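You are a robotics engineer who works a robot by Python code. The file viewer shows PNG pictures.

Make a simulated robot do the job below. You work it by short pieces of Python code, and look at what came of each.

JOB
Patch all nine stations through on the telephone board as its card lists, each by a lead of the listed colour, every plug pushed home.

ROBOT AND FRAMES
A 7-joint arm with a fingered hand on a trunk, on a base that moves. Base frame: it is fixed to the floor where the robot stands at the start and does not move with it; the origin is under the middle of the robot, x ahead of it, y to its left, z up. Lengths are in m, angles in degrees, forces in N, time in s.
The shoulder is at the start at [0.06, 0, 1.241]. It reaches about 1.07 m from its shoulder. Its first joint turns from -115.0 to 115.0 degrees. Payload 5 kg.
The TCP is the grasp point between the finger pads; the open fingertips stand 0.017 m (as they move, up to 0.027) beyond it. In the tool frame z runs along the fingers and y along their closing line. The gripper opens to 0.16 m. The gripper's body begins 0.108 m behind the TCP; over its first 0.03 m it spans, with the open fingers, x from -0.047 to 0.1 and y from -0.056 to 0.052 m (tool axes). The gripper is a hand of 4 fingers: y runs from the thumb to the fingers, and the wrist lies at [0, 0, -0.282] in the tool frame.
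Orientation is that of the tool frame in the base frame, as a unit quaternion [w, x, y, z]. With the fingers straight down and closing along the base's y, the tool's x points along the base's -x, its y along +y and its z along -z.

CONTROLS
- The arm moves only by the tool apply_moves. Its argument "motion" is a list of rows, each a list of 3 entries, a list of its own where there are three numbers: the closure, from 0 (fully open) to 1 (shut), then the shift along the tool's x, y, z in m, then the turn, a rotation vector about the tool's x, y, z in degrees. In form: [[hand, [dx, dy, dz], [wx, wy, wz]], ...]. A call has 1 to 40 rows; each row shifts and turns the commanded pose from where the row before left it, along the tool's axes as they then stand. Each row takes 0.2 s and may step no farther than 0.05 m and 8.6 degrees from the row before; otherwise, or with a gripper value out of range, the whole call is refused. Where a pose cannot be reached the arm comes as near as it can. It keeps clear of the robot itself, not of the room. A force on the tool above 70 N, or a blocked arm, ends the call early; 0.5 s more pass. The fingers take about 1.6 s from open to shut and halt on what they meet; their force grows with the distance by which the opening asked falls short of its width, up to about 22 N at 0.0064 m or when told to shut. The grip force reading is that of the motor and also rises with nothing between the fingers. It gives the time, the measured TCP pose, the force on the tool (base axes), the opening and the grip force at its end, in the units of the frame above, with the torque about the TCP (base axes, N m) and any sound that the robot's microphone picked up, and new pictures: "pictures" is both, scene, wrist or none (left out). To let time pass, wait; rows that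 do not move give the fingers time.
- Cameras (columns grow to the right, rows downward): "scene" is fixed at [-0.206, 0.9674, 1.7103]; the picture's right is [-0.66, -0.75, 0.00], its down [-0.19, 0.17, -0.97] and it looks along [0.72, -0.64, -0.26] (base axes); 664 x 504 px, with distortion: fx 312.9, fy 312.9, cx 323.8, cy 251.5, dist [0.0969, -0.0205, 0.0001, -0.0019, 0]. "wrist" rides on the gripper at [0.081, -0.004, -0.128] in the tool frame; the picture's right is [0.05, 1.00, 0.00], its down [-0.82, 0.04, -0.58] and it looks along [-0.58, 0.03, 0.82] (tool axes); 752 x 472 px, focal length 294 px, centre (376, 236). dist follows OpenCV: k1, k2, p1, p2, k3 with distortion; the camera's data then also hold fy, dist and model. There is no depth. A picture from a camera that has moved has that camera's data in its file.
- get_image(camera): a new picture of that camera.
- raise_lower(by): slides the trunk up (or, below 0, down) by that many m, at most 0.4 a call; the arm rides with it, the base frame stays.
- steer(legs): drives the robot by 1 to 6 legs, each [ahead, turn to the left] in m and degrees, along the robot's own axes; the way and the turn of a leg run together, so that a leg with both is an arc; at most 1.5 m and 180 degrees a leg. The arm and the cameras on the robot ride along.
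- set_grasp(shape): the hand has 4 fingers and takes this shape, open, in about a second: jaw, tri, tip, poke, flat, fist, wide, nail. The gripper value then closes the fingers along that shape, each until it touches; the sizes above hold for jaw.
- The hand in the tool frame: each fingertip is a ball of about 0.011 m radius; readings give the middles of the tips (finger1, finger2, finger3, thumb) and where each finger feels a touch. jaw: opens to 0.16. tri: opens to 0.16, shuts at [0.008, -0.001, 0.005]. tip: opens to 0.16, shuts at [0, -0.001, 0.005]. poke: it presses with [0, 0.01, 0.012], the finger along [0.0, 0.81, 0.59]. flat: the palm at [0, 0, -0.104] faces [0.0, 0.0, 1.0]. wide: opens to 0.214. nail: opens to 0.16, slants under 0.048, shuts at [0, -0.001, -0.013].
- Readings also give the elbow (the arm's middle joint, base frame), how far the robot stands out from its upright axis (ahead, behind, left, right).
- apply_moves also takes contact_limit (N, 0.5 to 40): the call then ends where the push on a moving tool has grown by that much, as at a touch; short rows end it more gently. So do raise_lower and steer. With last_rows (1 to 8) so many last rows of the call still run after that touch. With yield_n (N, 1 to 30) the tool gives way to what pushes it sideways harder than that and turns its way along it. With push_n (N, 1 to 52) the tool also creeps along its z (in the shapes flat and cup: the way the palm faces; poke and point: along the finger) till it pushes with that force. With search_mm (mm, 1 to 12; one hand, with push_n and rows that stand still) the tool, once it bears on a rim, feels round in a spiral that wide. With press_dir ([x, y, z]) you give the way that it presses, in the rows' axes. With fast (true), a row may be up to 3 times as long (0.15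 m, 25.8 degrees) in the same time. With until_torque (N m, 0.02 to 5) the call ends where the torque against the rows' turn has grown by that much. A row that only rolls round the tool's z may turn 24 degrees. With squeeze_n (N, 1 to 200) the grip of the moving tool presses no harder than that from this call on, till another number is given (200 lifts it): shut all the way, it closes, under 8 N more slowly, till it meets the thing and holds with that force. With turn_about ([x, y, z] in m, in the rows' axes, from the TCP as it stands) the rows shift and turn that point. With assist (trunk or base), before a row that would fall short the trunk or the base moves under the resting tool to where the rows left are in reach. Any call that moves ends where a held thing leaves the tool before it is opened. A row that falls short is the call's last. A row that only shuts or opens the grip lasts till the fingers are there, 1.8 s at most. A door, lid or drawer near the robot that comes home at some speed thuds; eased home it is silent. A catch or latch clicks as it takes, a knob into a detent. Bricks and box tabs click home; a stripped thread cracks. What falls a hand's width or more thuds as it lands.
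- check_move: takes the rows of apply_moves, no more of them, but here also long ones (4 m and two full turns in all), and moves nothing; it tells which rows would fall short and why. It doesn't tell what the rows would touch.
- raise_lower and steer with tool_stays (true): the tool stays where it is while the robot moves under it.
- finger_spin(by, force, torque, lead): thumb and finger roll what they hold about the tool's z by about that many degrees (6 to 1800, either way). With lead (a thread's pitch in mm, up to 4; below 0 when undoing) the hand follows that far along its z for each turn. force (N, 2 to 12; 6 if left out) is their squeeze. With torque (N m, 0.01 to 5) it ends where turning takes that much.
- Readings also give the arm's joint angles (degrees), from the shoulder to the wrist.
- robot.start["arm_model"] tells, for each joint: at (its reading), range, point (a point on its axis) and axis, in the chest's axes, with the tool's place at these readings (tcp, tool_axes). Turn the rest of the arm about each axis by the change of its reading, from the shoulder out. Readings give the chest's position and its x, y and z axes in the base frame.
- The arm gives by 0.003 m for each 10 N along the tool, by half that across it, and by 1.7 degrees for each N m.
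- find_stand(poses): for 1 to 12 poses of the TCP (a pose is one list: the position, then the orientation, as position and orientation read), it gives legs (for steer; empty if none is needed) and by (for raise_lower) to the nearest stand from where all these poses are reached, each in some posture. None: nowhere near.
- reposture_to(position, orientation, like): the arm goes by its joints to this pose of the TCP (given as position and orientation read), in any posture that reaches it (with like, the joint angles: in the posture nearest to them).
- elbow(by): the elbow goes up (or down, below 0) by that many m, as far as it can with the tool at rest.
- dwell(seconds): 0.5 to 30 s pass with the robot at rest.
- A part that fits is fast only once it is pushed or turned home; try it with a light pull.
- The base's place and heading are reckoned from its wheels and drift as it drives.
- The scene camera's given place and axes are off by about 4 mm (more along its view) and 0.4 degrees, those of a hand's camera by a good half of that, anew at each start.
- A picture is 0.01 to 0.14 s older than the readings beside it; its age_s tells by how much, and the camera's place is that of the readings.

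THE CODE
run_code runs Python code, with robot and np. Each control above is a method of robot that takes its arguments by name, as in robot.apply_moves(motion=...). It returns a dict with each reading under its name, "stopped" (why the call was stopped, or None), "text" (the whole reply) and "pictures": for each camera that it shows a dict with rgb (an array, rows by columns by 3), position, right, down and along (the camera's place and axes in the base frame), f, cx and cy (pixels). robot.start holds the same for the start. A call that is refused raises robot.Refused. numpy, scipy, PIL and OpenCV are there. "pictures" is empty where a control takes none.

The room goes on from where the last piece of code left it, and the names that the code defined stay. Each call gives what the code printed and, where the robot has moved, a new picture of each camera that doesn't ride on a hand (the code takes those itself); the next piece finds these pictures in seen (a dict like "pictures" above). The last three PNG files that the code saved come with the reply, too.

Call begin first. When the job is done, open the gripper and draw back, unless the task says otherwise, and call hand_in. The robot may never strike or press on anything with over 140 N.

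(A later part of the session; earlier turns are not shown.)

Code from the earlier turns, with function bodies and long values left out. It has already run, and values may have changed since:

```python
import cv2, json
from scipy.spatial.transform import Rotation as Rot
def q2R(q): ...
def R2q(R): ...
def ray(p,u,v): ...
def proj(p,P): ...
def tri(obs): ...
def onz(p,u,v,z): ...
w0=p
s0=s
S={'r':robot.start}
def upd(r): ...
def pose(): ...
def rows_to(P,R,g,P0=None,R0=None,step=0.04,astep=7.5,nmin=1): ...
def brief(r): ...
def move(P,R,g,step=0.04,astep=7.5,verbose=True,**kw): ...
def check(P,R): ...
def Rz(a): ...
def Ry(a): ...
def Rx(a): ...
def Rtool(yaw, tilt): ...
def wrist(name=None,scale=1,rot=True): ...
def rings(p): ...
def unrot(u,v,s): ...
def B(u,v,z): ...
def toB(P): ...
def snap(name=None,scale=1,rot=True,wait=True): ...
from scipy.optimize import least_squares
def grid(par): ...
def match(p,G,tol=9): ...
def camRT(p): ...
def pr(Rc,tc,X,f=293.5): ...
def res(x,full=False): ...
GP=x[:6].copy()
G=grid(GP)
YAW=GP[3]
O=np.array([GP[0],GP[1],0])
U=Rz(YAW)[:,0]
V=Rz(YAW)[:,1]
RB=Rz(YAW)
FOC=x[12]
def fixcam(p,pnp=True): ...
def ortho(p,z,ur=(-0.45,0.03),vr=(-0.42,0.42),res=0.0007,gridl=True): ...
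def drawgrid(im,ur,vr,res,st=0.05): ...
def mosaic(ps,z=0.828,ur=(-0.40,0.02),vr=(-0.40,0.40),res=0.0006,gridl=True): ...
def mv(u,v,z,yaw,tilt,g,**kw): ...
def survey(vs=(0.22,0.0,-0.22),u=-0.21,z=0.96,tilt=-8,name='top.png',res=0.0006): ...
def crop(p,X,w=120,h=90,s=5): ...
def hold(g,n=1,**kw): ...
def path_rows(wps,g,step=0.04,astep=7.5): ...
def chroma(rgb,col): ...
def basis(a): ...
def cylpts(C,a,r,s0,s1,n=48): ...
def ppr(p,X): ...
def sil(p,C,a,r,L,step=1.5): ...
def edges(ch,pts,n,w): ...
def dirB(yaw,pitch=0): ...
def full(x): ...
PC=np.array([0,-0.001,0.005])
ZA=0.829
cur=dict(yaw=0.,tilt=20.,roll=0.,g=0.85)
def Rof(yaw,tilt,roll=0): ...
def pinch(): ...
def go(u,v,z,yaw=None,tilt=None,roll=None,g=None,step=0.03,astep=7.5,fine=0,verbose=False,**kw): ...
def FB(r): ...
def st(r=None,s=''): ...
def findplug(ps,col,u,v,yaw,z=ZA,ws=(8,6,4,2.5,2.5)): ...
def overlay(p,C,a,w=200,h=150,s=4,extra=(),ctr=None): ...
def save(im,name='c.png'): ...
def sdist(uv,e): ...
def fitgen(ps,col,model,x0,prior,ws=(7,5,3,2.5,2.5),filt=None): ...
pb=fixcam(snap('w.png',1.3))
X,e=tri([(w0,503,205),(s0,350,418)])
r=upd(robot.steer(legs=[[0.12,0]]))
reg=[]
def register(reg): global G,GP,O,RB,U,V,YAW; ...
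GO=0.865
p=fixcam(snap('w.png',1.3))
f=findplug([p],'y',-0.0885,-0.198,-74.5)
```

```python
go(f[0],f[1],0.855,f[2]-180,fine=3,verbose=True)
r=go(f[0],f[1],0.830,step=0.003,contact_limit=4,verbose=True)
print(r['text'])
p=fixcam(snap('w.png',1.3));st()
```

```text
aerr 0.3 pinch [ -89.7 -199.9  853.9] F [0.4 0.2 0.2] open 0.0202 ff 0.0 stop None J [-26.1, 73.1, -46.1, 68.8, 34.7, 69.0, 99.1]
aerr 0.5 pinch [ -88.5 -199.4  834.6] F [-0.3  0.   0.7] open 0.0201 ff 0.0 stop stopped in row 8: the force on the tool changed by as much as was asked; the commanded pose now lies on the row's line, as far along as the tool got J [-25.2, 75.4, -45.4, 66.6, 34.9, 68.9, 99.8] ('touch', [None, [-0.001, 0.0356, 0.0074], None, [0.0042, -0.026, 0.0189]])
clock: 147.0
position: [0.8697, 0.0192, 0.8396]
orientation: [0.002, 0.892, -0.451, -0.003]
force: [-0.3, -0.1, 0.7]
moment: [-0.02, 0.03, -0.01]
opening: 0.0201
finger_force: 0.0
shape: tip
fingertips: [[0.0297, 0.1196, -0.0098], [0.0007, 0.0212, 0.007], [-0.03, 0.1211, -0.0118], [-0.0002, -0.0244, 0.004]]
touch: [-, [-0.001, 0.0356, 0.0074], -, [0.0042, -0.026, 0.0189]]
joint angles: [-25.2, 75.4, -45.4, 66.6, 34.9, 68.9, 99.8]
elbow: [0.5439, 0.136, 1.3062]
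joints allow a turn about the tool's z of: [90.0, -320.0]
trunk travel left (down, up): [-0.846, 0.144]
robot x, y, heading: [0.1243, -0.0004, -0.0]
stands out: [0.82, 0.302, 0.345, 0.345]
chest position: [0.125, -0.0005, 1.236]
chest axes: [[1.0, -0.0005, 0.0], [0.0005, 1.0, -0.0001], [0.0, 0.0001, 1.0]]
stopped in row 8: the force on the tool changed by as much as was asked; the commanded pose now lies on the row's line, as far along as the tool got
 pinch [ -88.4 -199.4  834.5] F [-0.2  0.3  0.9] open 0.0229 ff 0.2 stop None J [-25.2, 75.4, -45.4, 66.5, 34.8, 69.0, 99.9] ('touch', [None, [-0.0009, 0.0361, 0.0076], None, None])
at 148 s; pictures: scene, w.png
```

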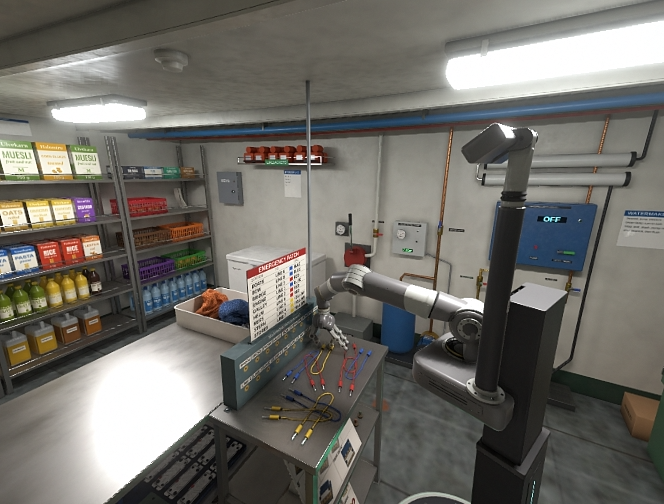

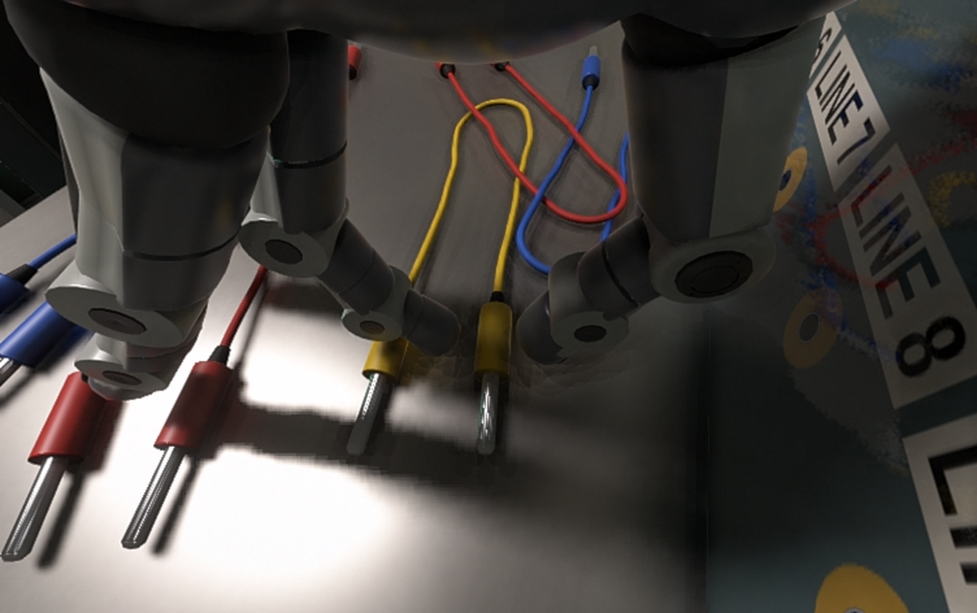

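```python
r=hold(1.0,squeeze_n=10);cur['g']=1.0;st(r);print(r['fingertips'])
r=upd(robot.dwell(seconds=2));st(r);print(r['fingertips'])
u,v,z=pinch()
r=go(u,v,0.855,step=0.006,verbose=True);print(r['fingertips'])
p=fixcam(snap('w.png',1.3));st();print(S['r']['fingertips'])
```

```text
pinch [ -88.4 -199.4  834.4] F [ 0.1 -0.   0.6] open 0.0071 ff 4.6 stop None J [-25.2, 75.4, -45.4, 66.6, 34.9, 68.9, 99.9] ('touch', [None, [0.0002, 0.0069, 0.009], None, [-0.0007, -0.0087, 0.0097]])
[[0.0301, 0.1146, -0.0068], [-0.0001, 0.013, 0.0064], [-0.0301, 0.1182, -0.0091], [0.0001, -0.0161, 0.0043]]
 pinch [ -88.3 -199.5  834.4] F [0.1 0.1 0.1] open 0.007 ff 5.1 stop None J [-25.2, 75.4, -45.4, 66.6, 34.8, 68.9, 99.9] ('touch', [None, [-0.0004, 0.0062, 0.0091], None, [0.0007, -0.0068, 0.0097]])
[[0.0295, 0.112, -0.0047], [-0.0005, 0.0145, 0.0064], [-0.03, 0.1163, -0.0079], [0.0001, -0.0161, 0.0043]]
aerr 0.5 pinch [ -89.  -199.6  852.1] F [-0.2  0.3 -0.1] open 0.0 ff 7.8 stop stopped in row 4: the held thing left the tool; the commanded pose is now the measured one J [-26.1, 73.6, -46.1, 68.1, 34.1, 69.3, 100.2]
[[0.0305, 0.1226, -0.0135], [-0.0004, 0.0088, 0.0073], [-0.0301, 0.1239, -0.0155], [0.0, -0.0114, 0.0049]]
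 pinch [ -88.8 -199.5  852.1] F [ 0.2 -0.  -0. ] open 0.0 ff 10.0 stop None J [-26.1, 73.6, -46.1, 68.1, 34.1, 69.3, 100.2]
[[0.0306, 0.1129, -0.005], [-0.0003, 0.0062, 0.0059], [-0.0296, 0.1165, -0.0091], [-0.0004, -0.0105, 0.004]]
at 153 s; pictures: scene, w.png
```

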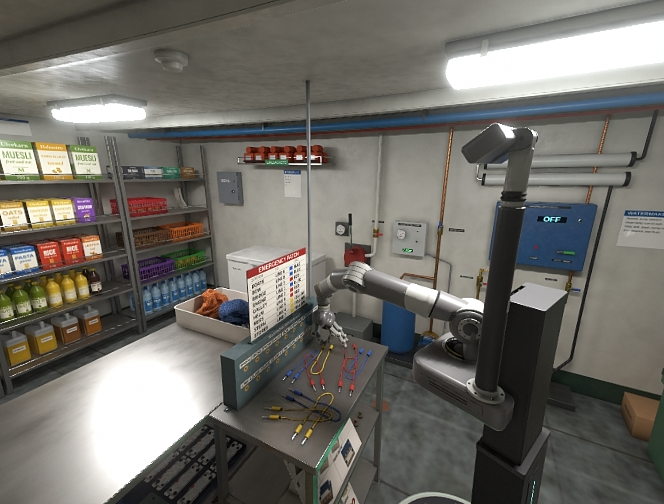

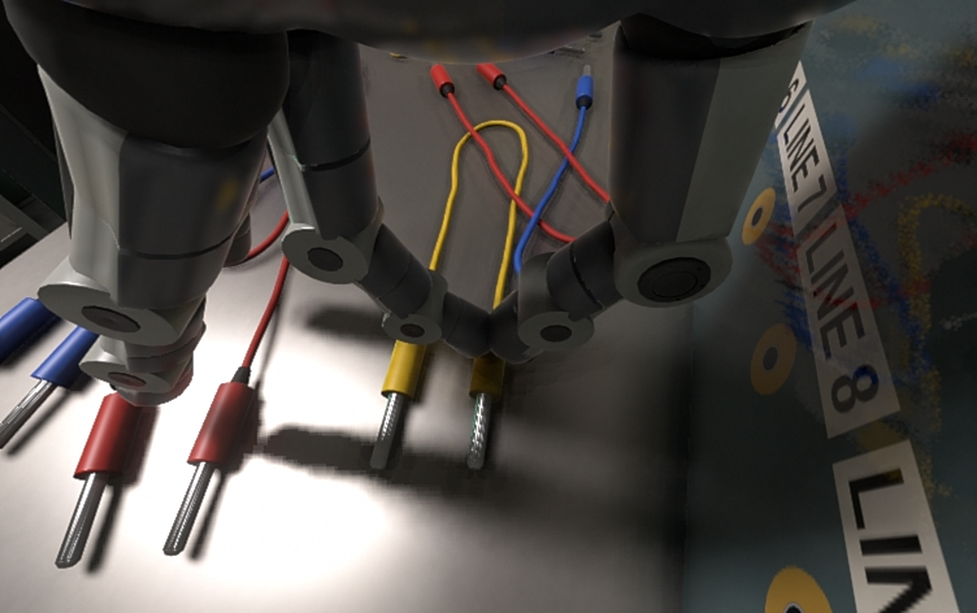

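```python
r=hold(GO);cur['g']=GO
go(-0.092,-0.2,0.87,fine=1)
p=fixcam(snap());f=findplug([p],'y',*f[:3]);print(f)
go(f[0],f[1],0.850,fine=3,verbose=True)
r=go(f[0],f[1],0.830,step=0.003,contact_limit=4,verbose=True)
r=hold(GO,5,push_n=5);st(r);print(r['fingertips'])
r=hold(1.0,1,push_n=5,squeeze_n=6);cur['g']=1.0;st(r);print(r['fingertips'])
r=hold(1.0,3,push_n=5);st(r);print(r['fingertips'])
p=fixcam(snap('w.png',1.3));st();print(S['r']['fingertips'])
```

```text
(np.float64(-0.08985266256117741), np.float64(-0.2005020111220853), np.float64(-76.89694963558868), 0.37783688286887696, 74)
aerr 0.1 pinch [ -90.2 -200.5  850. ] F [0.6 0.2 0.2] open 0.0194 ff 0.1 stop None J [-25.3, 73.6, -45.5, 67.7, 34.0, 69.4, 99.5]
aerr 0.1 pinch [ -89.1 -202.7  834.1] F [ 0.8 -0.1  1.5] open 0.021 ff 0.1 stop stopped in row 7: the force on the tool changed by as much as was asked; the commanded pose now lies on the row's line, as far along as the tool got J [-24.7, 75.2, -44.9, 66.7, 34.8, 68.3, 99.9] ('touch', [None, [-0.0011, 0.0357, 0.0075], None, [0.001, -0.0258, 0.0186]])
 pinch [ -89.7 -202.3  833.4] F [0.4 0.8 4.2] open 0.0209 ff 0.1 stop None J [-24.8, 75.1, -44.8, 66.9, 35.0, 68.0, 99.8] ('touch', [None, [0.0002, 0.0201, 0.0186], None, [0.0007, -0.0258, 0.0194]])
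[[0.0304, 0.1253, -0.015], [-0.0004, 0.021, 0.0053], [-0.0307, 0.1256, -0.0148], [0.0005, -0.0238, 0.0043]]
 pinch [ -87.8 -201.6  832.9] F [0.4 0.  5.7] open 0.0076 ff 1.5 stop None J [-24.8, 75.1, -44.8, 66.9, 35.1, 67.9, 99.8] ('touch', [None, [-0.0015, 0.0102, 0.0157], None, [0.0005, -0.0172, 0.0171]])
[[0.0304, 0.1253, -0.015], [0.0001, 0.0159, 0.0066], [-0.0307, 0.1256, -0.0148], [-0.0004, -0.0177, 0.0047]]
 pinch [ -89.7 -203.   833.7] F [0.7 0.7 4.7] open 0.0084 ff 5.1 stop None J [-24.9, 75.3, -45.0, 66.6, 34.6, 68.3, 100.2] ('touch', [[0.0297, 0.1078, 0.0054], [0.0015, 0.0065, 0.0089], None, [-0.0015, -0.0118, 0.0121]])
[[0.0307, 0.1087, -0.0031], [0.0004, 0.0137, 0.0057], [-0.0295, 0.1077, -0.0015], [-0.0005, -0.017, 0.004]]
 pinch [ -90.2 -203.2  833.8] F [0.2 0.3 6.4] open 0.0084 ff 5.0 stop None J [-24.9, 75.5, -45.2, 66.4, 34.3, 68.7, 100.4] ('touch', [[0.0298, 0.1064, 0.0056], [0.0012, 0.0052, 0.0094], None, [-0.0006, -0.0115, 0.0122]])
[[0.0292, 0.1067, -0.002], [0.0004, 0.0137, 0.0057], [-0.0298, 0.104, 0.0012], [-0.0005, -0.017, 0.004]]
at 164 s; pictures: scene, w.png
```

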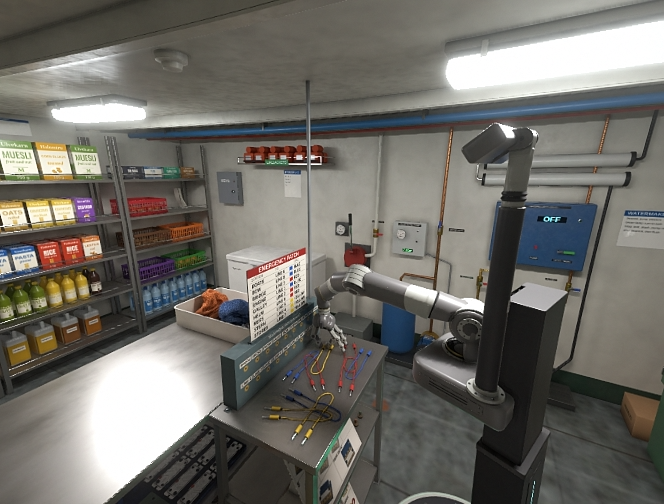

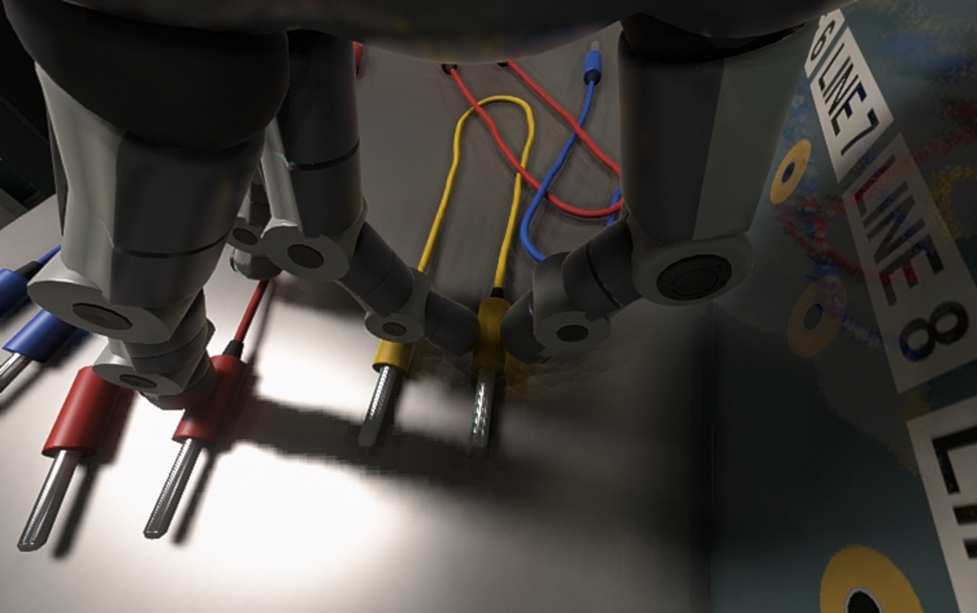

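```python
u,v,z=pinch()
r=go(u,v,0.845,step=0.003,verbose=True);print(r['fingertips'])
p=fixcam(snap('w.png',1.3));st();print(S['r']['fingertips'])
```

```text
aerr 0.9 pinch [ -89.5 -203.4  843.1] F [-0.1 -1.2  0.5] open 0.0 ff 4.8 stop stopped in row 4: the held thing left the tool; the commanded pose is now the measured one J [-24.5, 73.9, -44.6, 67.8, 34.8, 68.5, 99.0]
[[0.0302, 0.1231, -0.0137], [-0.0009, 0.0089, 0.0071], [-0.03, 0.1236, -0.0142], [0.0, -0.0125, 0.005]]
 pinch [ -89.4 -203.5  843.1] F [ 0.3 -0.2  0. ] open 0.0 ff 5.6 stop None J [-24.5, 73.9, -44.6, 67.8, 34.9, 68.4, 99.0]
[[0.0301, 0.1127, -0.0059], [0.0002, 0.0069, 0.0058], [-0.0303, 0.1133, -0.0059], [0.0004, -0.0115, 0.0037]]
at 166 s; pictures: scene, w.png
```

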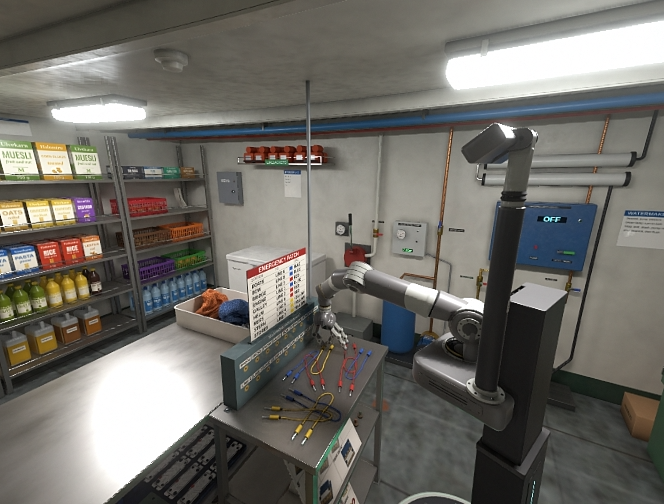

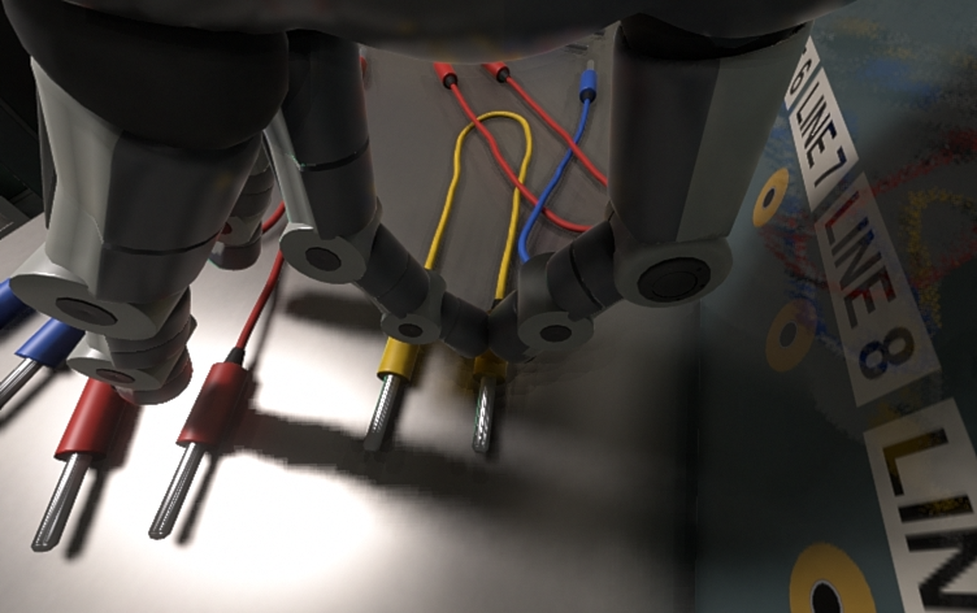

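```python
r=hold(GO,squeeze_n=200);cur['g']=GO
go(-0.09,-0.202,0.86,fine=1)
p=fixcam(snap());f=findplug([p],'y',*f[:3]);print(f)
go(f[0],f[1],0.848,f[2]-180,fine=2)
r=go(f[0],f[1],0.8355,step=0.003,contact_limit=4,verbose=True)
d=np.array([np.cos(np.radians(f[2]-90)),np.sin(np.radians(f[2]-90))])
q=np.array(f[:2])+d*0.038
go(*q,0.8355,step=0.005,contact_limit=6,verbose=True)
q=np.array(f[:2])+d*0.003
go(*q,0.8355,step=0.005,contact_limit=6,verbose=True)
go(q[0]+d[0]*0.002,q[1],0.88,step=0.01)
p=fixcam(snap('w.png',1.3))
```

```text
(np.float64(-0.08996921782834195), np.float64(-0.2010984172073229), np.float64(-77.85467227214939), 0.3652577325140669, 57)
aerr 0.5 pinch [ -88.4 -202.6  835.4] F [ 0.2  0.2 -0.2] open 0.0218 ff 0.2 stop None J [-25.2, 75.3, -45.5, 66.9, 35.1, 68.4, 103.4]
aerr 0.6 pinch [-128.6 -209.1  835.4] F [ 0.5 -0.6  0.3] open 0.0231 ff 0.0 stop None J [-25.8, 71.1, -44.2, 76.9, 38.0, 63.6, 98.9]
aerr 0.3 pinch [ -92.6 -200.7  834.9] F [ 0.3 -0.   0.3] open 0.0215 ff 0.2 stop None J [-25.3, 74.8, -45.3, 67.9, 35.2, 67.9, 103.6]
at 179 s; pictures: scene, w.png
```

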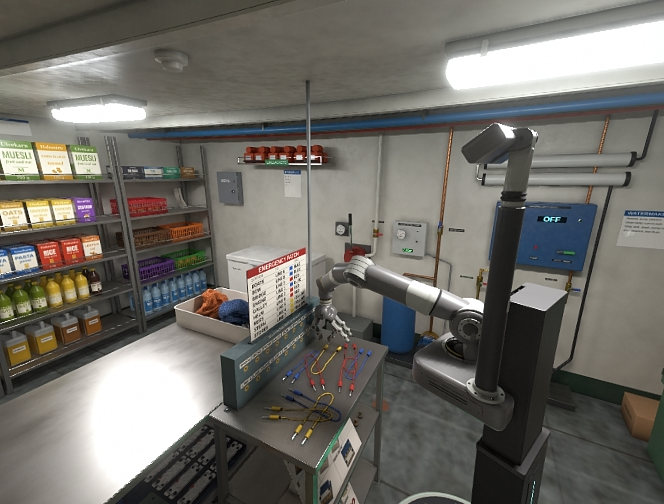

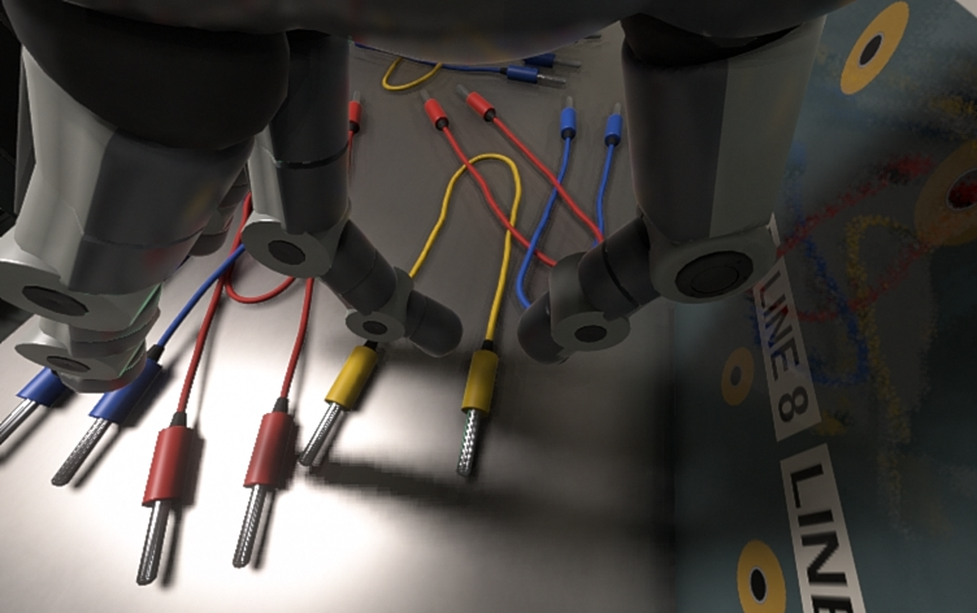

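```python
def guess(p,col,u,v,rad=0.03,z=ZA):
    # blob of a plug body near (u,v) in a top-down warp -> centre and axis angle (mod 180)
    res=0.0005;ur=(u-rad-0.03,u+rad+0.03);vr=(v-rad-0.03,v+rad+0.03)
    im=ortho(p,z,ur,vr,res,False);m=(chroma(im,col)>0.2).astype(np.uint8)
    m=cv2.morphologyEx(m,cv2.MORPH_OPEN,cv2.getStructuringElement(cv2.MORPH_ELLIPSE,(19,19)))
    n,lab,stt,cen=cv2.connectedComponentsWithStats(m);best=None
    for i in range(1,n):
        if stt[i,4]<500: continue
        yy,xx=np.nonzero(lab==i);uu=ur[1]-yy*res;vv=vr[1]-xx*res
        c=np.array([uu.mean(),vv.mean()]);w,e=np.linalg.eigh(np.cov(uu,vv));ang=np.degrees(np.arctan2(e[1,1],e[0,1]))
        dd=np.hypot(c[0]-u,c[1]-v)
        if best is None or dd<best[0]: best=(dd,c[0],c[1],ang)
    return best
def locate(p,col,u,v,yaw,rad=0.03):
    b=guess(p,col,u,v,rad)
    if b is None or b[0]>rad: print('no blob',b);return None
    ang=yaw+((b[3]-yaw+90)%180-90)
    f=findplug([p],col,b[1],b[2],ang,ws=(6,4,2.5,2.5))
    return tuple(float(t) for t in f)
ZA=0.828
f=locate(p,'y',-0.1,-0.2,-80);print(f,locate(p,'y',-0.16,-0.21,-80))
go(-0.17,-0.2,0.90)
def shape(s):
    global PC
    r=upd(robot.set_grasp(shape=s));cur['g']=0.;PC=np.array([0,-0.001,-0.013 if s=='nail' else 0.005]);return r
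shape('nail');GO=0.845
r=hold(GO);cur['g']=GO;st(r);print(r['fingertips'])
go(f[0],f[1],0.865,f[2]-180,fine=2)
p=fixcam(snap());f=locate(p,'y',*f[:3]);print(f)
go(f[0],f[1],0.852,f[2]-180,fine=3,verbose=True)
r=go(f[0],f[1],0.830,step=0.003,contact_limit=4,verbose=True);print(r['fingertips'])
p=fixcam(snap('w.png',1.3))
```

```text
(-0.10029625401877984, -0.20358668257598433, -82.50354475815651, 0.26888644969125153, 75.0) (-0.16382245065196388, -0.21870765497316455, -91.15292982316925, 0.47051539790602703, 76.0)
 pinch [-171.8 -199.9  918.6] F [-0.   0.   0.1] open 0.0241 ff 0.0 stop None J [-30.9, 61.5, -47.7, 89.2, 35.5, 63.8, 95.9]
[[0.0302, 0.1239, -0.0139], [-0.0001, 0.0202, -0.0127], [-0.0292, 0.1229, -0.0128], [0.0005, -0.0265, -0.0135]]
(-0.10134331063953472, -0.20357493860942932, -84.24457251959568, 0.38806330193636995, 83.0)
aerr 0.1 pinch [-102.3 -203.2  852.1] F [-0.1 -0.1 -0.8] open 0.0248 ff 0.0 stop None J [-26.4, 74.6, -46.5, 70.5, 37.5, 67.4, 107.8]
aerr 0.2 pinch [-100.8 -203.2  831.5] F [0.9 1.3 1.4] open 0.0249 ff 0.1 stop stopped in row 8: the force on the tool changed by as much as was asked; the commanded pose now lies on the row's line, as far along as the tool got J [-25.7, 76.6, -45.7, 69.0, 38.5, 66.1, 108.4] ('touch', [None, None, None, [-0.0001, -0.0252, -0.0009]])
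[[0.0299, 0.1224, -0.0118], [0.0002, 0.0229, -0.0121], [-0.0302, 0.1238, -0.0142], [-0.0004, -0.0248, -0.0138]]
at 192 s; pictures: scene, w.png
```

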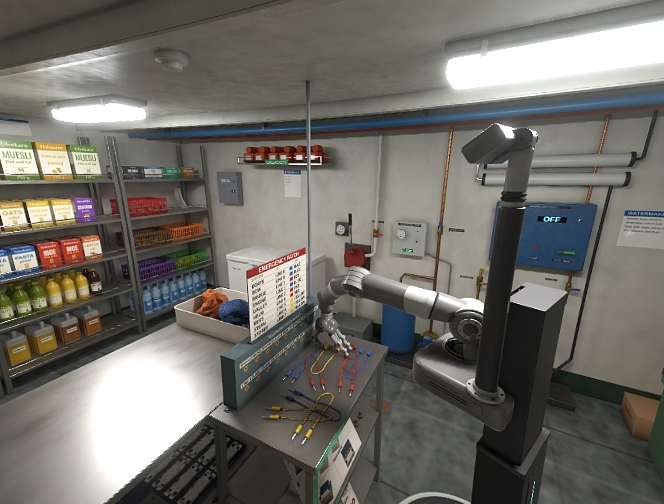

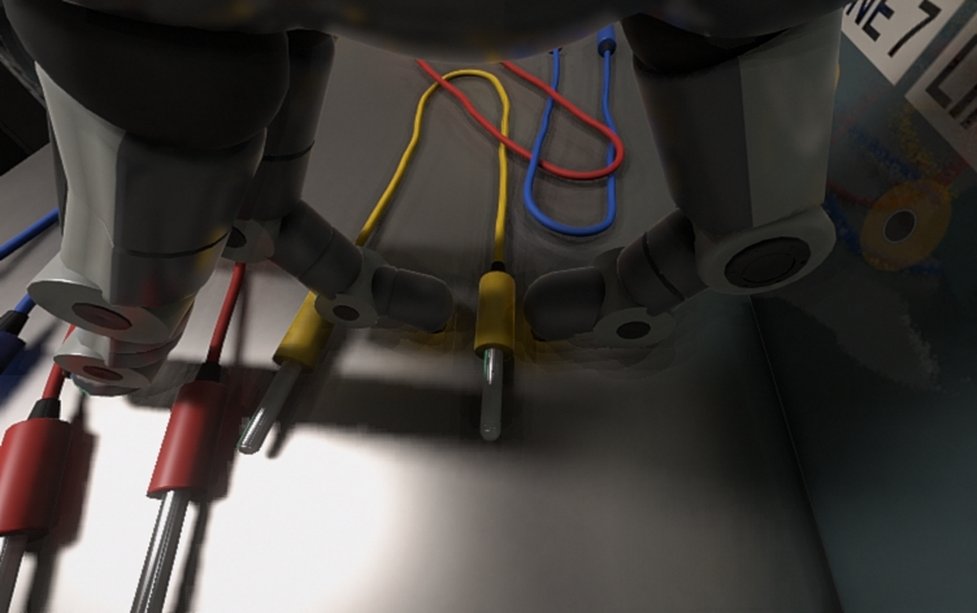

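```python
r=hold(GO,4,push_n=3);st(r)
r=hold(1.0,1,push_n=3,squeeze_n=5);cur['g']=1.0;st(r);print(r['fingertips'])
u,v,z=pinch()
r=go(u,v,0.86,step=0.008,verbose=True);print(r['fingertips'])
r=upd(robot.dwell(seconds=2));st(r);print(r['fingertips'])
p=fixcam(snap('w.png',1.3));st();print(S['r']['fingertips'])
```

```text
pinch [-101.2 -203.7  832.2] F [-0.3  0.5  2.5] open 0.0253 ff 0.0 stop None J [-25.7, 76.6, -45.6, 69.1, 38.6, 66.0, 108.4] ('touch', [None, [-0.0011, 0.0181, -0.0016], None, [0.0003, -0.0245, -0.0015]])
 pinch [-100.8 -203.7  832.1] F [-0.4  0.9  2.8] open 0.0131 ff 0.2 stop None J [-25.7, 76.6, -45.7, 69.0, 38.6, 66.0, 108.4] ('touch', [None, [-0.0003, 0.0105, -0.0063], None, [-0.0001, -0.0179, -0.0022]])
[[0.0301, 0.1208, -0.0112], [0.0006, 0.0152, -0.0123], [-0.0302, 0.1238, -0.0142], [0.0002, -0.0192, -0.0145]]
aerr 0.4 pinch [-101.1 -203.7  859.4] F [-0.9 -1.  -0.7] open 0.0087 ff 4.9 stop None J [-26.2, 74.2, -46.6, 69.8, 36.1, 68.6, 108.2] ('touch', [None, [-0.0004, 0.0053, -0.0109], None, [0.0001, -0.0078, -0.0104]])
[[0.0302, 0.1062, 0.0002], [-0.0008, 0.0129, -0.0126], [-0.0298, 0.1022, 0.0009], [0.0002, -0.0192, -0.0145]]
 pinch [-100.9 -203.6  859.2] F [-0.1  0.1 -0.5] open 0.0087 ff 4.9 stop None J [-26.2, 74.2, -46.6, 69.7, 36.1, 68.7, 108.2] ('touch', [None, [0.0001, 0.0052, -0.0113], None, [0.0006, -0.0093, -0.0099]])
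[[0.0302, 0.1062, 0.0002], [-0.0008, 0.0129, -0.0126], [-0.0306, 0.1013, 0.0021], [0.0002, -0.0192, -0.0145]]
 pinch [-100.9 -203.6  859.2] F [-0.2  0.  -0. ] open 0.0087 ff 5.2 stop None J [-26.2, 74.2, -46.6, 69.7, 36.1, 68.7, 108.2] ('touch', [None, [-0.0001, 0.0052, -0.0112], None, [0.0005, -0.0084, -0.0103]])
[[0.0302, 0.1062, 0.0002], [-0.0008, 0.0129, -0.0126], [-0.0306, 0.1013, 0.0021], [0.0002, -0.0192, -0.0145]]
at 197 s; pictures: scene, w.png
```

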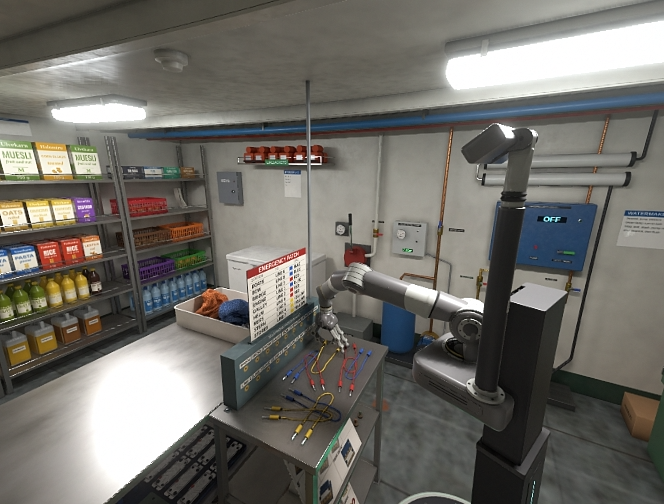

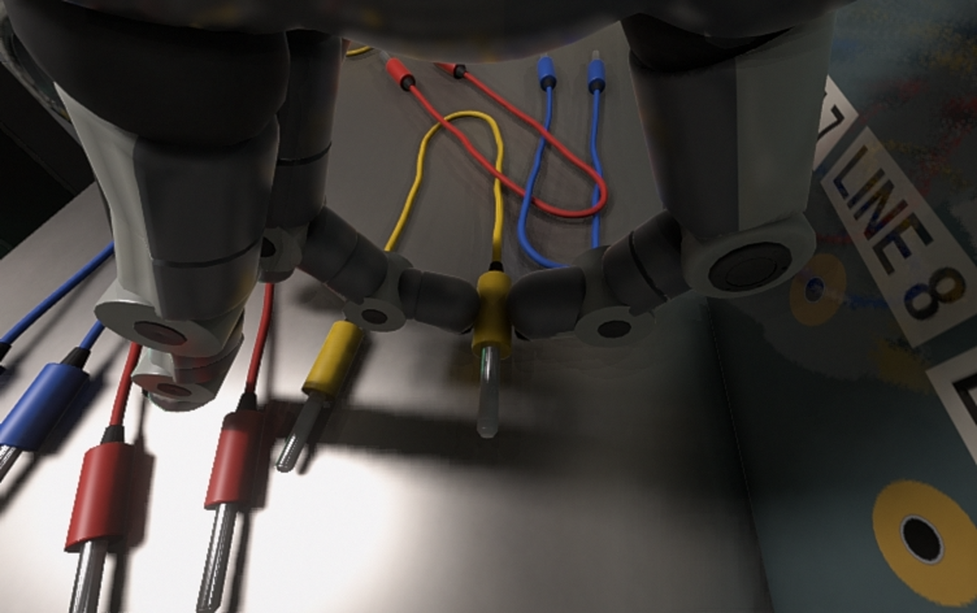

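```python
go(-0.14,-0.19,0.865,verbose=True)
go(-0.13,-0.17,0.865,-180,astep=5,verbose=True)
go(-0.125,-0.165,0.85,verbose=True)
ims=[snap()['rgb'][::-1,::-1]]
for s in (10,16,200):
    r=hold(1.0,5,squeeze_n=s);st(r);print(r['fingertips'])
ims.append(snap()['rgb'][::-1,::-1]);st()
save(np.vstack(ims))
```

```text
aerr 0.3 pinch [-141.7 -188.3  863.3] F [ 0.5  1.  -0.3] open 0.0087 ff 5.0 stop None J [-29.7, 68.7, -45.5, 82.5, 39.8, 62.2, 104.5] ('touch', [None, [0.0007, 0.0048, -0.0106], None, [0.0003, -0.009, -0.0093]])
aerr 0.1 pinch [-126.9 -171.   864.6] F [-0.1  0.4 -0.3] open 0.0087 ff 5.0 stop None J [-19.8, 62.2, -26.3, 80.0, 19.2, 53.2, 37.7] ('touch', [None, [0.0002, 0.0045, -0.0102], None, [0.0001, -0.0083, -0.0099]])
aerr 0.1 pinch [-125.9 -163.6  851.6] F [ 0.4 -0.8  0.7] open 0.0087 ff 5.1 stop None J [-20.3, 63.6, -25.9, 79.5, 19.9, 52.2, 38.7] ('touch', [None, [0.0001, 0.0054, -0.01], None, [-0.0001, -0.0085, -0.0103]])
 pinch [-126.3 -163.7  850.9] F [ 0.1 -0.1 -0.1] open 0.0065 ff 10.0 stop None J [-20.2, 63.6, -25.9, 79.5, 20.0, 52.1, 38.7] ('touch', [None, [0.0005, 0.0048, -0.0102], None, [-0.0009, -0.0083, -0.0116]])
[[0.0298, 0.1022, 0.0015], [-0.0005, 0.0133, -0.0112], [-0.0294, 0.0956, 0.0039], [-0.0002, -0.0175, -0.0139]]
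 pinch [-126.3 -163.7  850.9] F [-0.1 -0.1 -0.4] open 0.006 ff 15.3 stop None J [-20.2, 63.6, -25.9, 79.5, 20.0, 52.1, 38.7] ('touch', [None, [0.0004, 0.0051, -0.0106], None, [-0.0005, -0.0074, -0.0105]])
[[0.0298, 0.1022, 0.0015], [-0.0003, 0.0136, -0.012], [-0.0294, 0.0956, 0.0039], [0.0002, -0.0163, -0.0137]]
 pinch [-126.3 -163.7  850.9] F [ 0.1  0.3 -0.3] open 0.0056 ff 21.9 stop None J [-20.2, 63.6, -25.9, 79.5, 20.0, 52.1, 38.7] ('touch', [None, [0.0005, 0.0044, -0.0102], None, [-0.0006, -0.0078, -0.0103]])
[[0.0298, 0.1022, 0.0015], [0.0007, 0.0123, -0.0121], [-0.0294, 0.0956, 0.0039], [-0.0004, -0.0171, -0.0152]]
 pinch [-126.3 -163.7  850.9] F [ 0.4  0.2 -0.6] open 0.0056 ff 22.8 stop None J [-20.2, 63.6, -25.9, 79.5, 20.0, 52.1, 38.7] ('touch', [None, [-0.0007, 0.0053, -0.0104], None, [0.0006, -0.0083, -0.0097]])
at 207 s; pictures: scene, c.png
```

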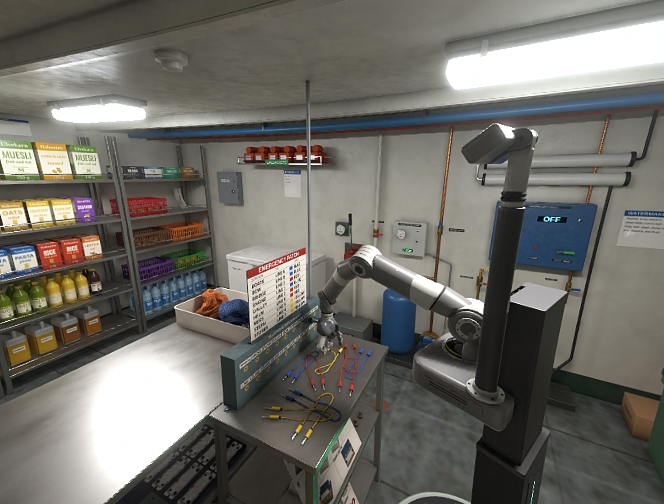

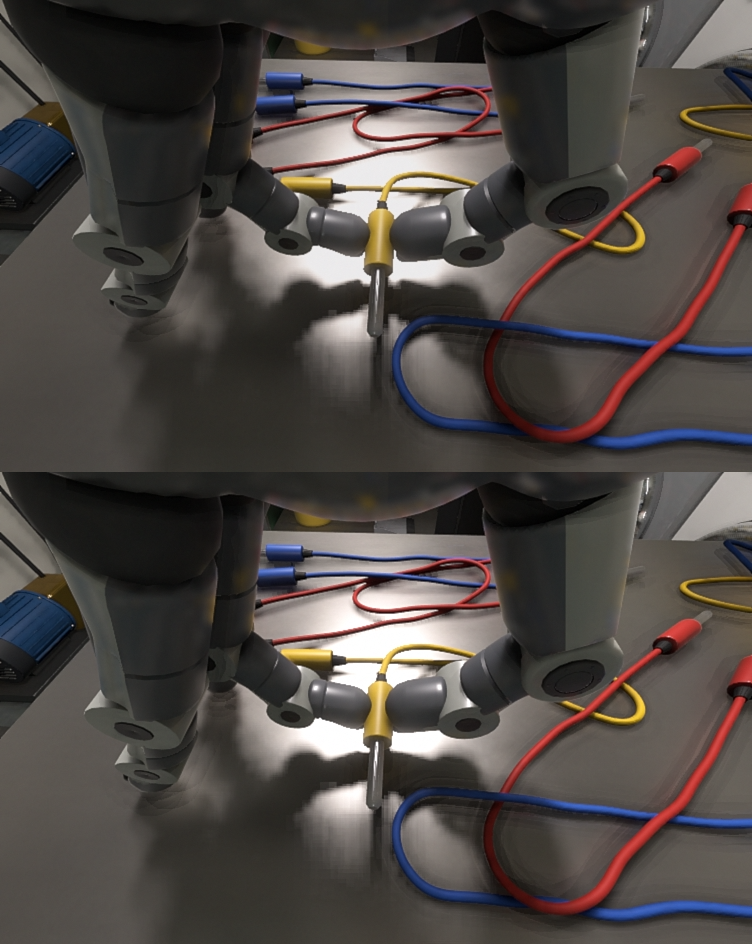

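```python
r=hold(0.96,5);st(r);print(r['fingertips']);cur['g']=0.96
r=upd(robot.dwell(seconds=2));st(r);print(r['fingertips'])
r=go(-0.125,-0.17,0.833,step=0.004,contact_limit=5,verbose=True);print(r['fingertips'])
```

```text
pinch [-126.3 -163.7  850.9] F [ 0.  -0.1 -0.1] open 0.0069 ff 7.4 stop None J [-20.2, 63.6, -25.9, 79.5, 20.0, 52.1, 38.7] ('touch', [None, [-0.0004, 0.0051, -0.0089], None, [-0.0003, -0.008, -0.0091]])
[[0.0294, 0.1159, -0.0088], [-0.0003, 0.0137, -0.0122], [-0.0295, 0.115, -0.0078], [0.0002, -0.018, -0.0137]]
 pinch [-126.3 -163.7  850.9] F [-0.1  0.1  0. ] open 0.0073 ff 2.6 stop None J [-20.2, 63.6, -25.9, 79.5, 20.0, 52.1, 38.7] ('touch', [None, [0.0007, 0.005, -0.0079], None, [-0.0002, -0.0067, -0.0089]])
[[0.0305, 0.1131, -0.0066], [0.0, 0.0136, -0.0112], [-0.0295, 0.1133, -0.0063], [0.0002, -0.018, -0.0137]]
aerr 0.4 pinch [-123.8 -171.1  835. ] F [0.1 1.  2.8] open 0.0073 ff 2.3 stop None J [-19.3, 65.8, -25.6, 77.5, 20.3, 51.6, 38.8] ('touch', [[0.0301, 0.1139, 0.0026], [0.0001, 0.0048, -0.0086], [-0.0309, 0.1142, 0.0031], [-0.0005, -0.0062, -0.0093]])
[[0.0301, 0.1146, -0.0053], [0.0, 0.0136, -0.0112], [-0.0305, 0.1144, -0.0056], [0.0002, -0.018, -0.0137]]
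at 212 s; pictures: scene
```

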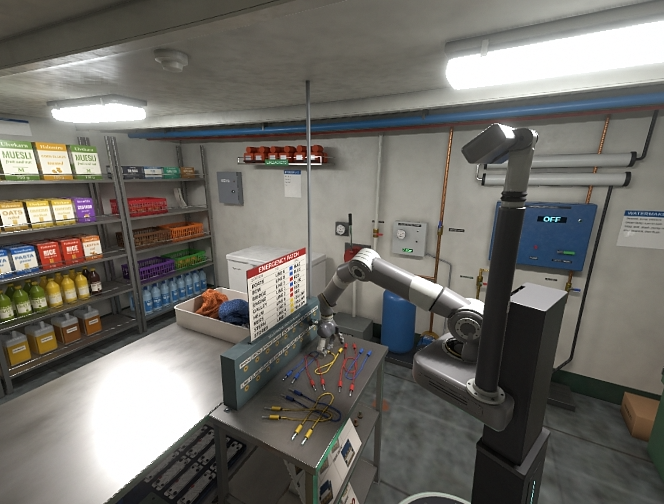

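```python
r=hold(GO,2);cur['g']=GO;st(r)
go(-0.13,-0.17,0.87,step=0.01)
go(-0.19,-0.17,0.91)
go(-0.19,-0.17,0.91,0,12,2)
go(-0.135,-0.17,0.87,fine=1)
p=fixcam(snap('w.png',1.3));f=locate(p,'y',-0.124,-0.171,0);print(f,p['n'],p['corr'])
save(overlay(p,B(f[0],f[1],ZA),dirB(f[2]),160,120))
```

```text
pinch [-123.6 -170.7  833.2] F [-0.   0.7  1.8] open 0.0253 ff 0.0 stop None J [-19.1, 66.0, -25.4, 77.5, 20.4, 51.6, 38.5]
(-0.11975842299641848, -0.17946476092804878, -18.77747489102306, 0.28885517201285893, 71.0) 3 [-0.0001 -0.0001 -0.    ]
at 223 s; pictures: scene, w.png, c.png
```

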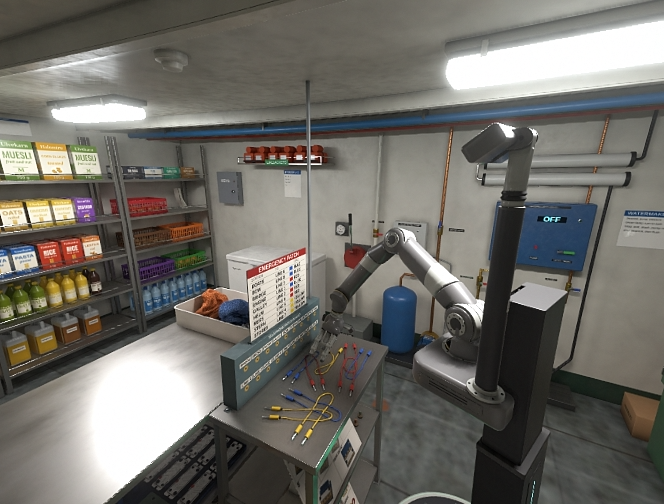

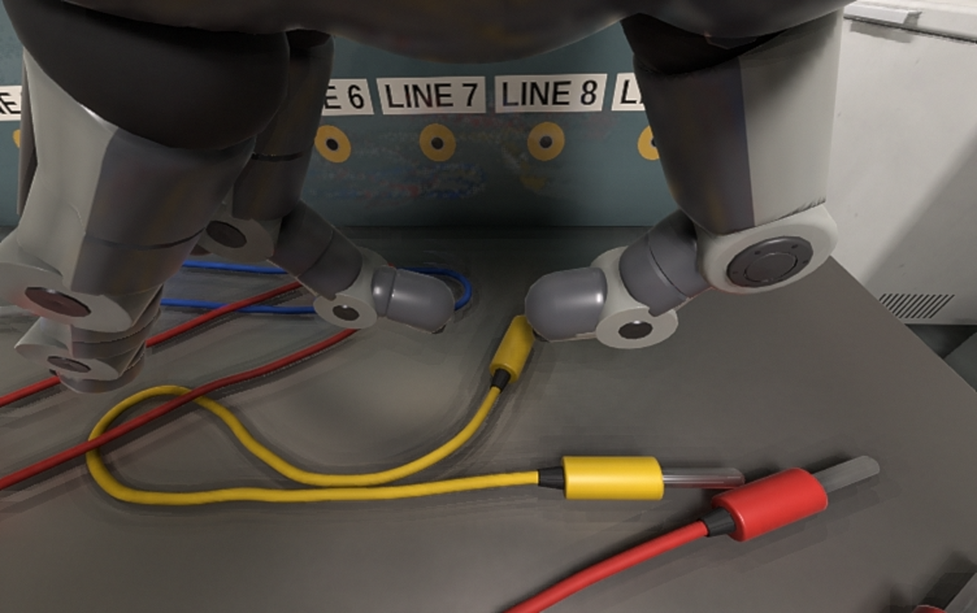

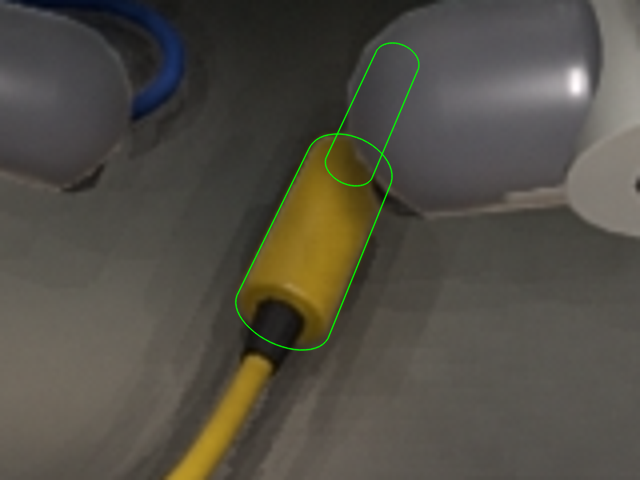

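```python
PC=np.array([0,-0.0015,-0.013])
def shape(s):
    global PC
    r=upd(robot.set_grasp(shape=s));cur['g']=0.;PC=np.array([0,-0.0015,-0.013 if s=='nail' else 0.005]);return r
def d2(yaw): return np.array([np.cos(np.radians(yaw)),np.sin(np.radians(yaw))])
def tch(r): return [None if t is None else np.round(np.array(t)*1000).tolist() for t in r.get('touch',[])]
def st(r=None,s=''):
    r=r or S['r'];print(s,'pinch',(pinch()*1000).round(1),'F',FB(r),'open',r['opening'],'ff',r['finger_force'],'stop',(r['stopped'] or '')[:60],'touch',tch(r),*[(k,r[k]) for k in r if 'sound' in k or 'heard' in k or 'micro' in k])
def approach(col,u,v,yaw,back=0.008,off=0,tilt=12,roll=2,zh=0.862):
    # off: tool yaw minus pin yaw (0, -180 or -360)
    q=np.array([u,v])-d2(yaw)*back
    go(*q,zh,yaw+off,tilt,roll,g=GO,fine=1)
    p=fixcam(snap());f=locate(p,col,u,v,yaw);print('seen',np.round(f,4))
    q=np.array(f[:2])-d2(f[2])*back
    go(*q,0.850,f[2]+off,fine=3)
    r=go(*q,0.829,step=0.003,contact_limit=4);st(r,'down')
    return f
def grab(zl=0.86,push=3):
    r=hold(GO,4,push_n=push);st(r,'push')
    r=hold(1.0,1,push_n=push,squeeze_n=5);cur['g']=1.0;st(r,'shut')
    u,v,z=pinch()
    r=go(u,v,zl,step=0.008);st(r,'lift')
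    return r
f=approach('y',*f[:3])
p=fixcam(snap('w.png',1.3));print(S['r']['fingertips'])
```

```text
seen [ -0.12    -0.1793 -19.0318   0.2139  92.    ]
aerr 0.6 pinch [-128.2 -179.   833.2] F [0.6 0.1 1.1] open 0.0253 ff 0.0 stop stopped in row 7: the force on the tool changed by as much a touch [None, None, None, [8.0, -16.0, -2.0]]
down pinch [-128.2 -179.   833.2] F [0.6 0.1 1.1] open 0.0253 ff 0.0 stop stopped in row 7: the force on the tool changed by as much a touch [None, None, None, [8.0, -16.0, -2.0]]
[[0.0302, 0.1249, -0.0157], [0.0002, 0.0229, -0.0112], [-0.03, 0.1246, -0.0154], [0.0001, -0.0255, -0.0143]]
at 230 s; pictures: scene, w.png
```

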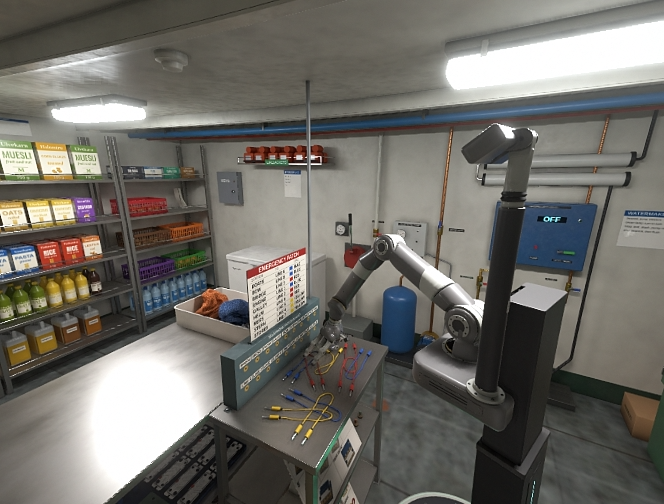

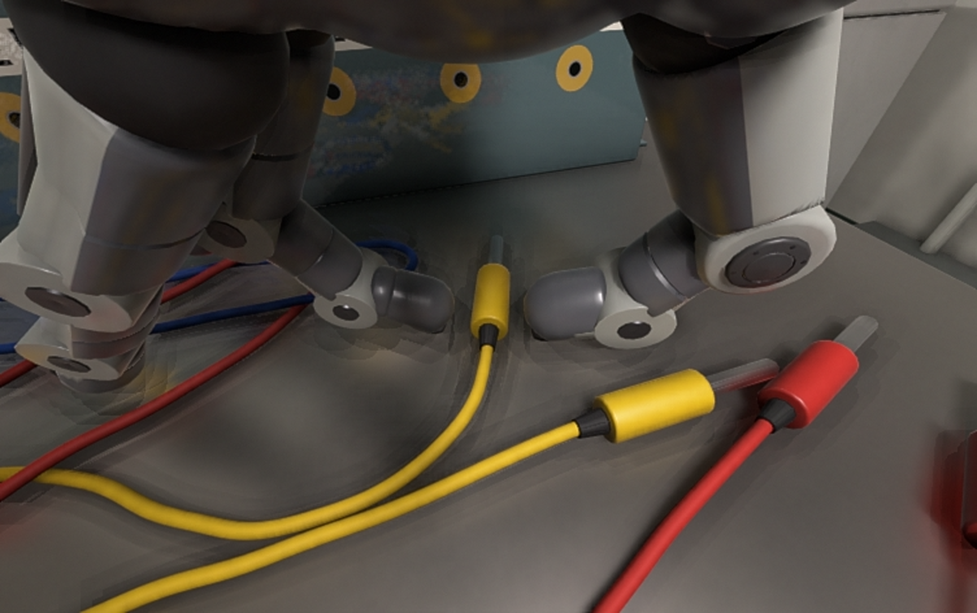

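```python
r=grab(0.86,push=4)
p=fixcam(snap('w.png',1.3));st();print(S['r']['fingertips'])
```

```text
push pinch [-128.2 -177.5  832.8] F [-0.1 -0.4  2.9] open 0.0258 ff 0.0 stop  touch [None, None, None, [8.0, -18.0, -2.0]]
shut pinch [-127.3 -176.7  832.3] F [0.  1.6 5.6] open 0.0093 ff 5.1 stop  touch [[32.0, 118.0, -1.0], [1.0, 4.0, -10.0], None, [3.0, -10.0, -9.0]]
lift pinch [-128.6 -177.   857.9] F [-0.8 -0.4 -0.3] open 0.0091 ff 5.0 stop  touch [None, [0.0, 4.0, -10.0], None, [-0.0, -8.0, -12.0]]
 pinch [-128.2 -176.9  857.5] F [-0.  -0.1  0. ] open 0.0091 ff 5.2 stop  touch [None, [1.0, 4.0, -10.0], None, [0.0, -8.0, -11.0]]
[[0.0294, 0.0997, 0.0018], [0.0001, 0.0138, -0.0125], [-0.0298, 0.1009, 0.0016], [-0.0001, -0.0195, -0.0151]]
at 234 s; pictures: scene, w.png
```

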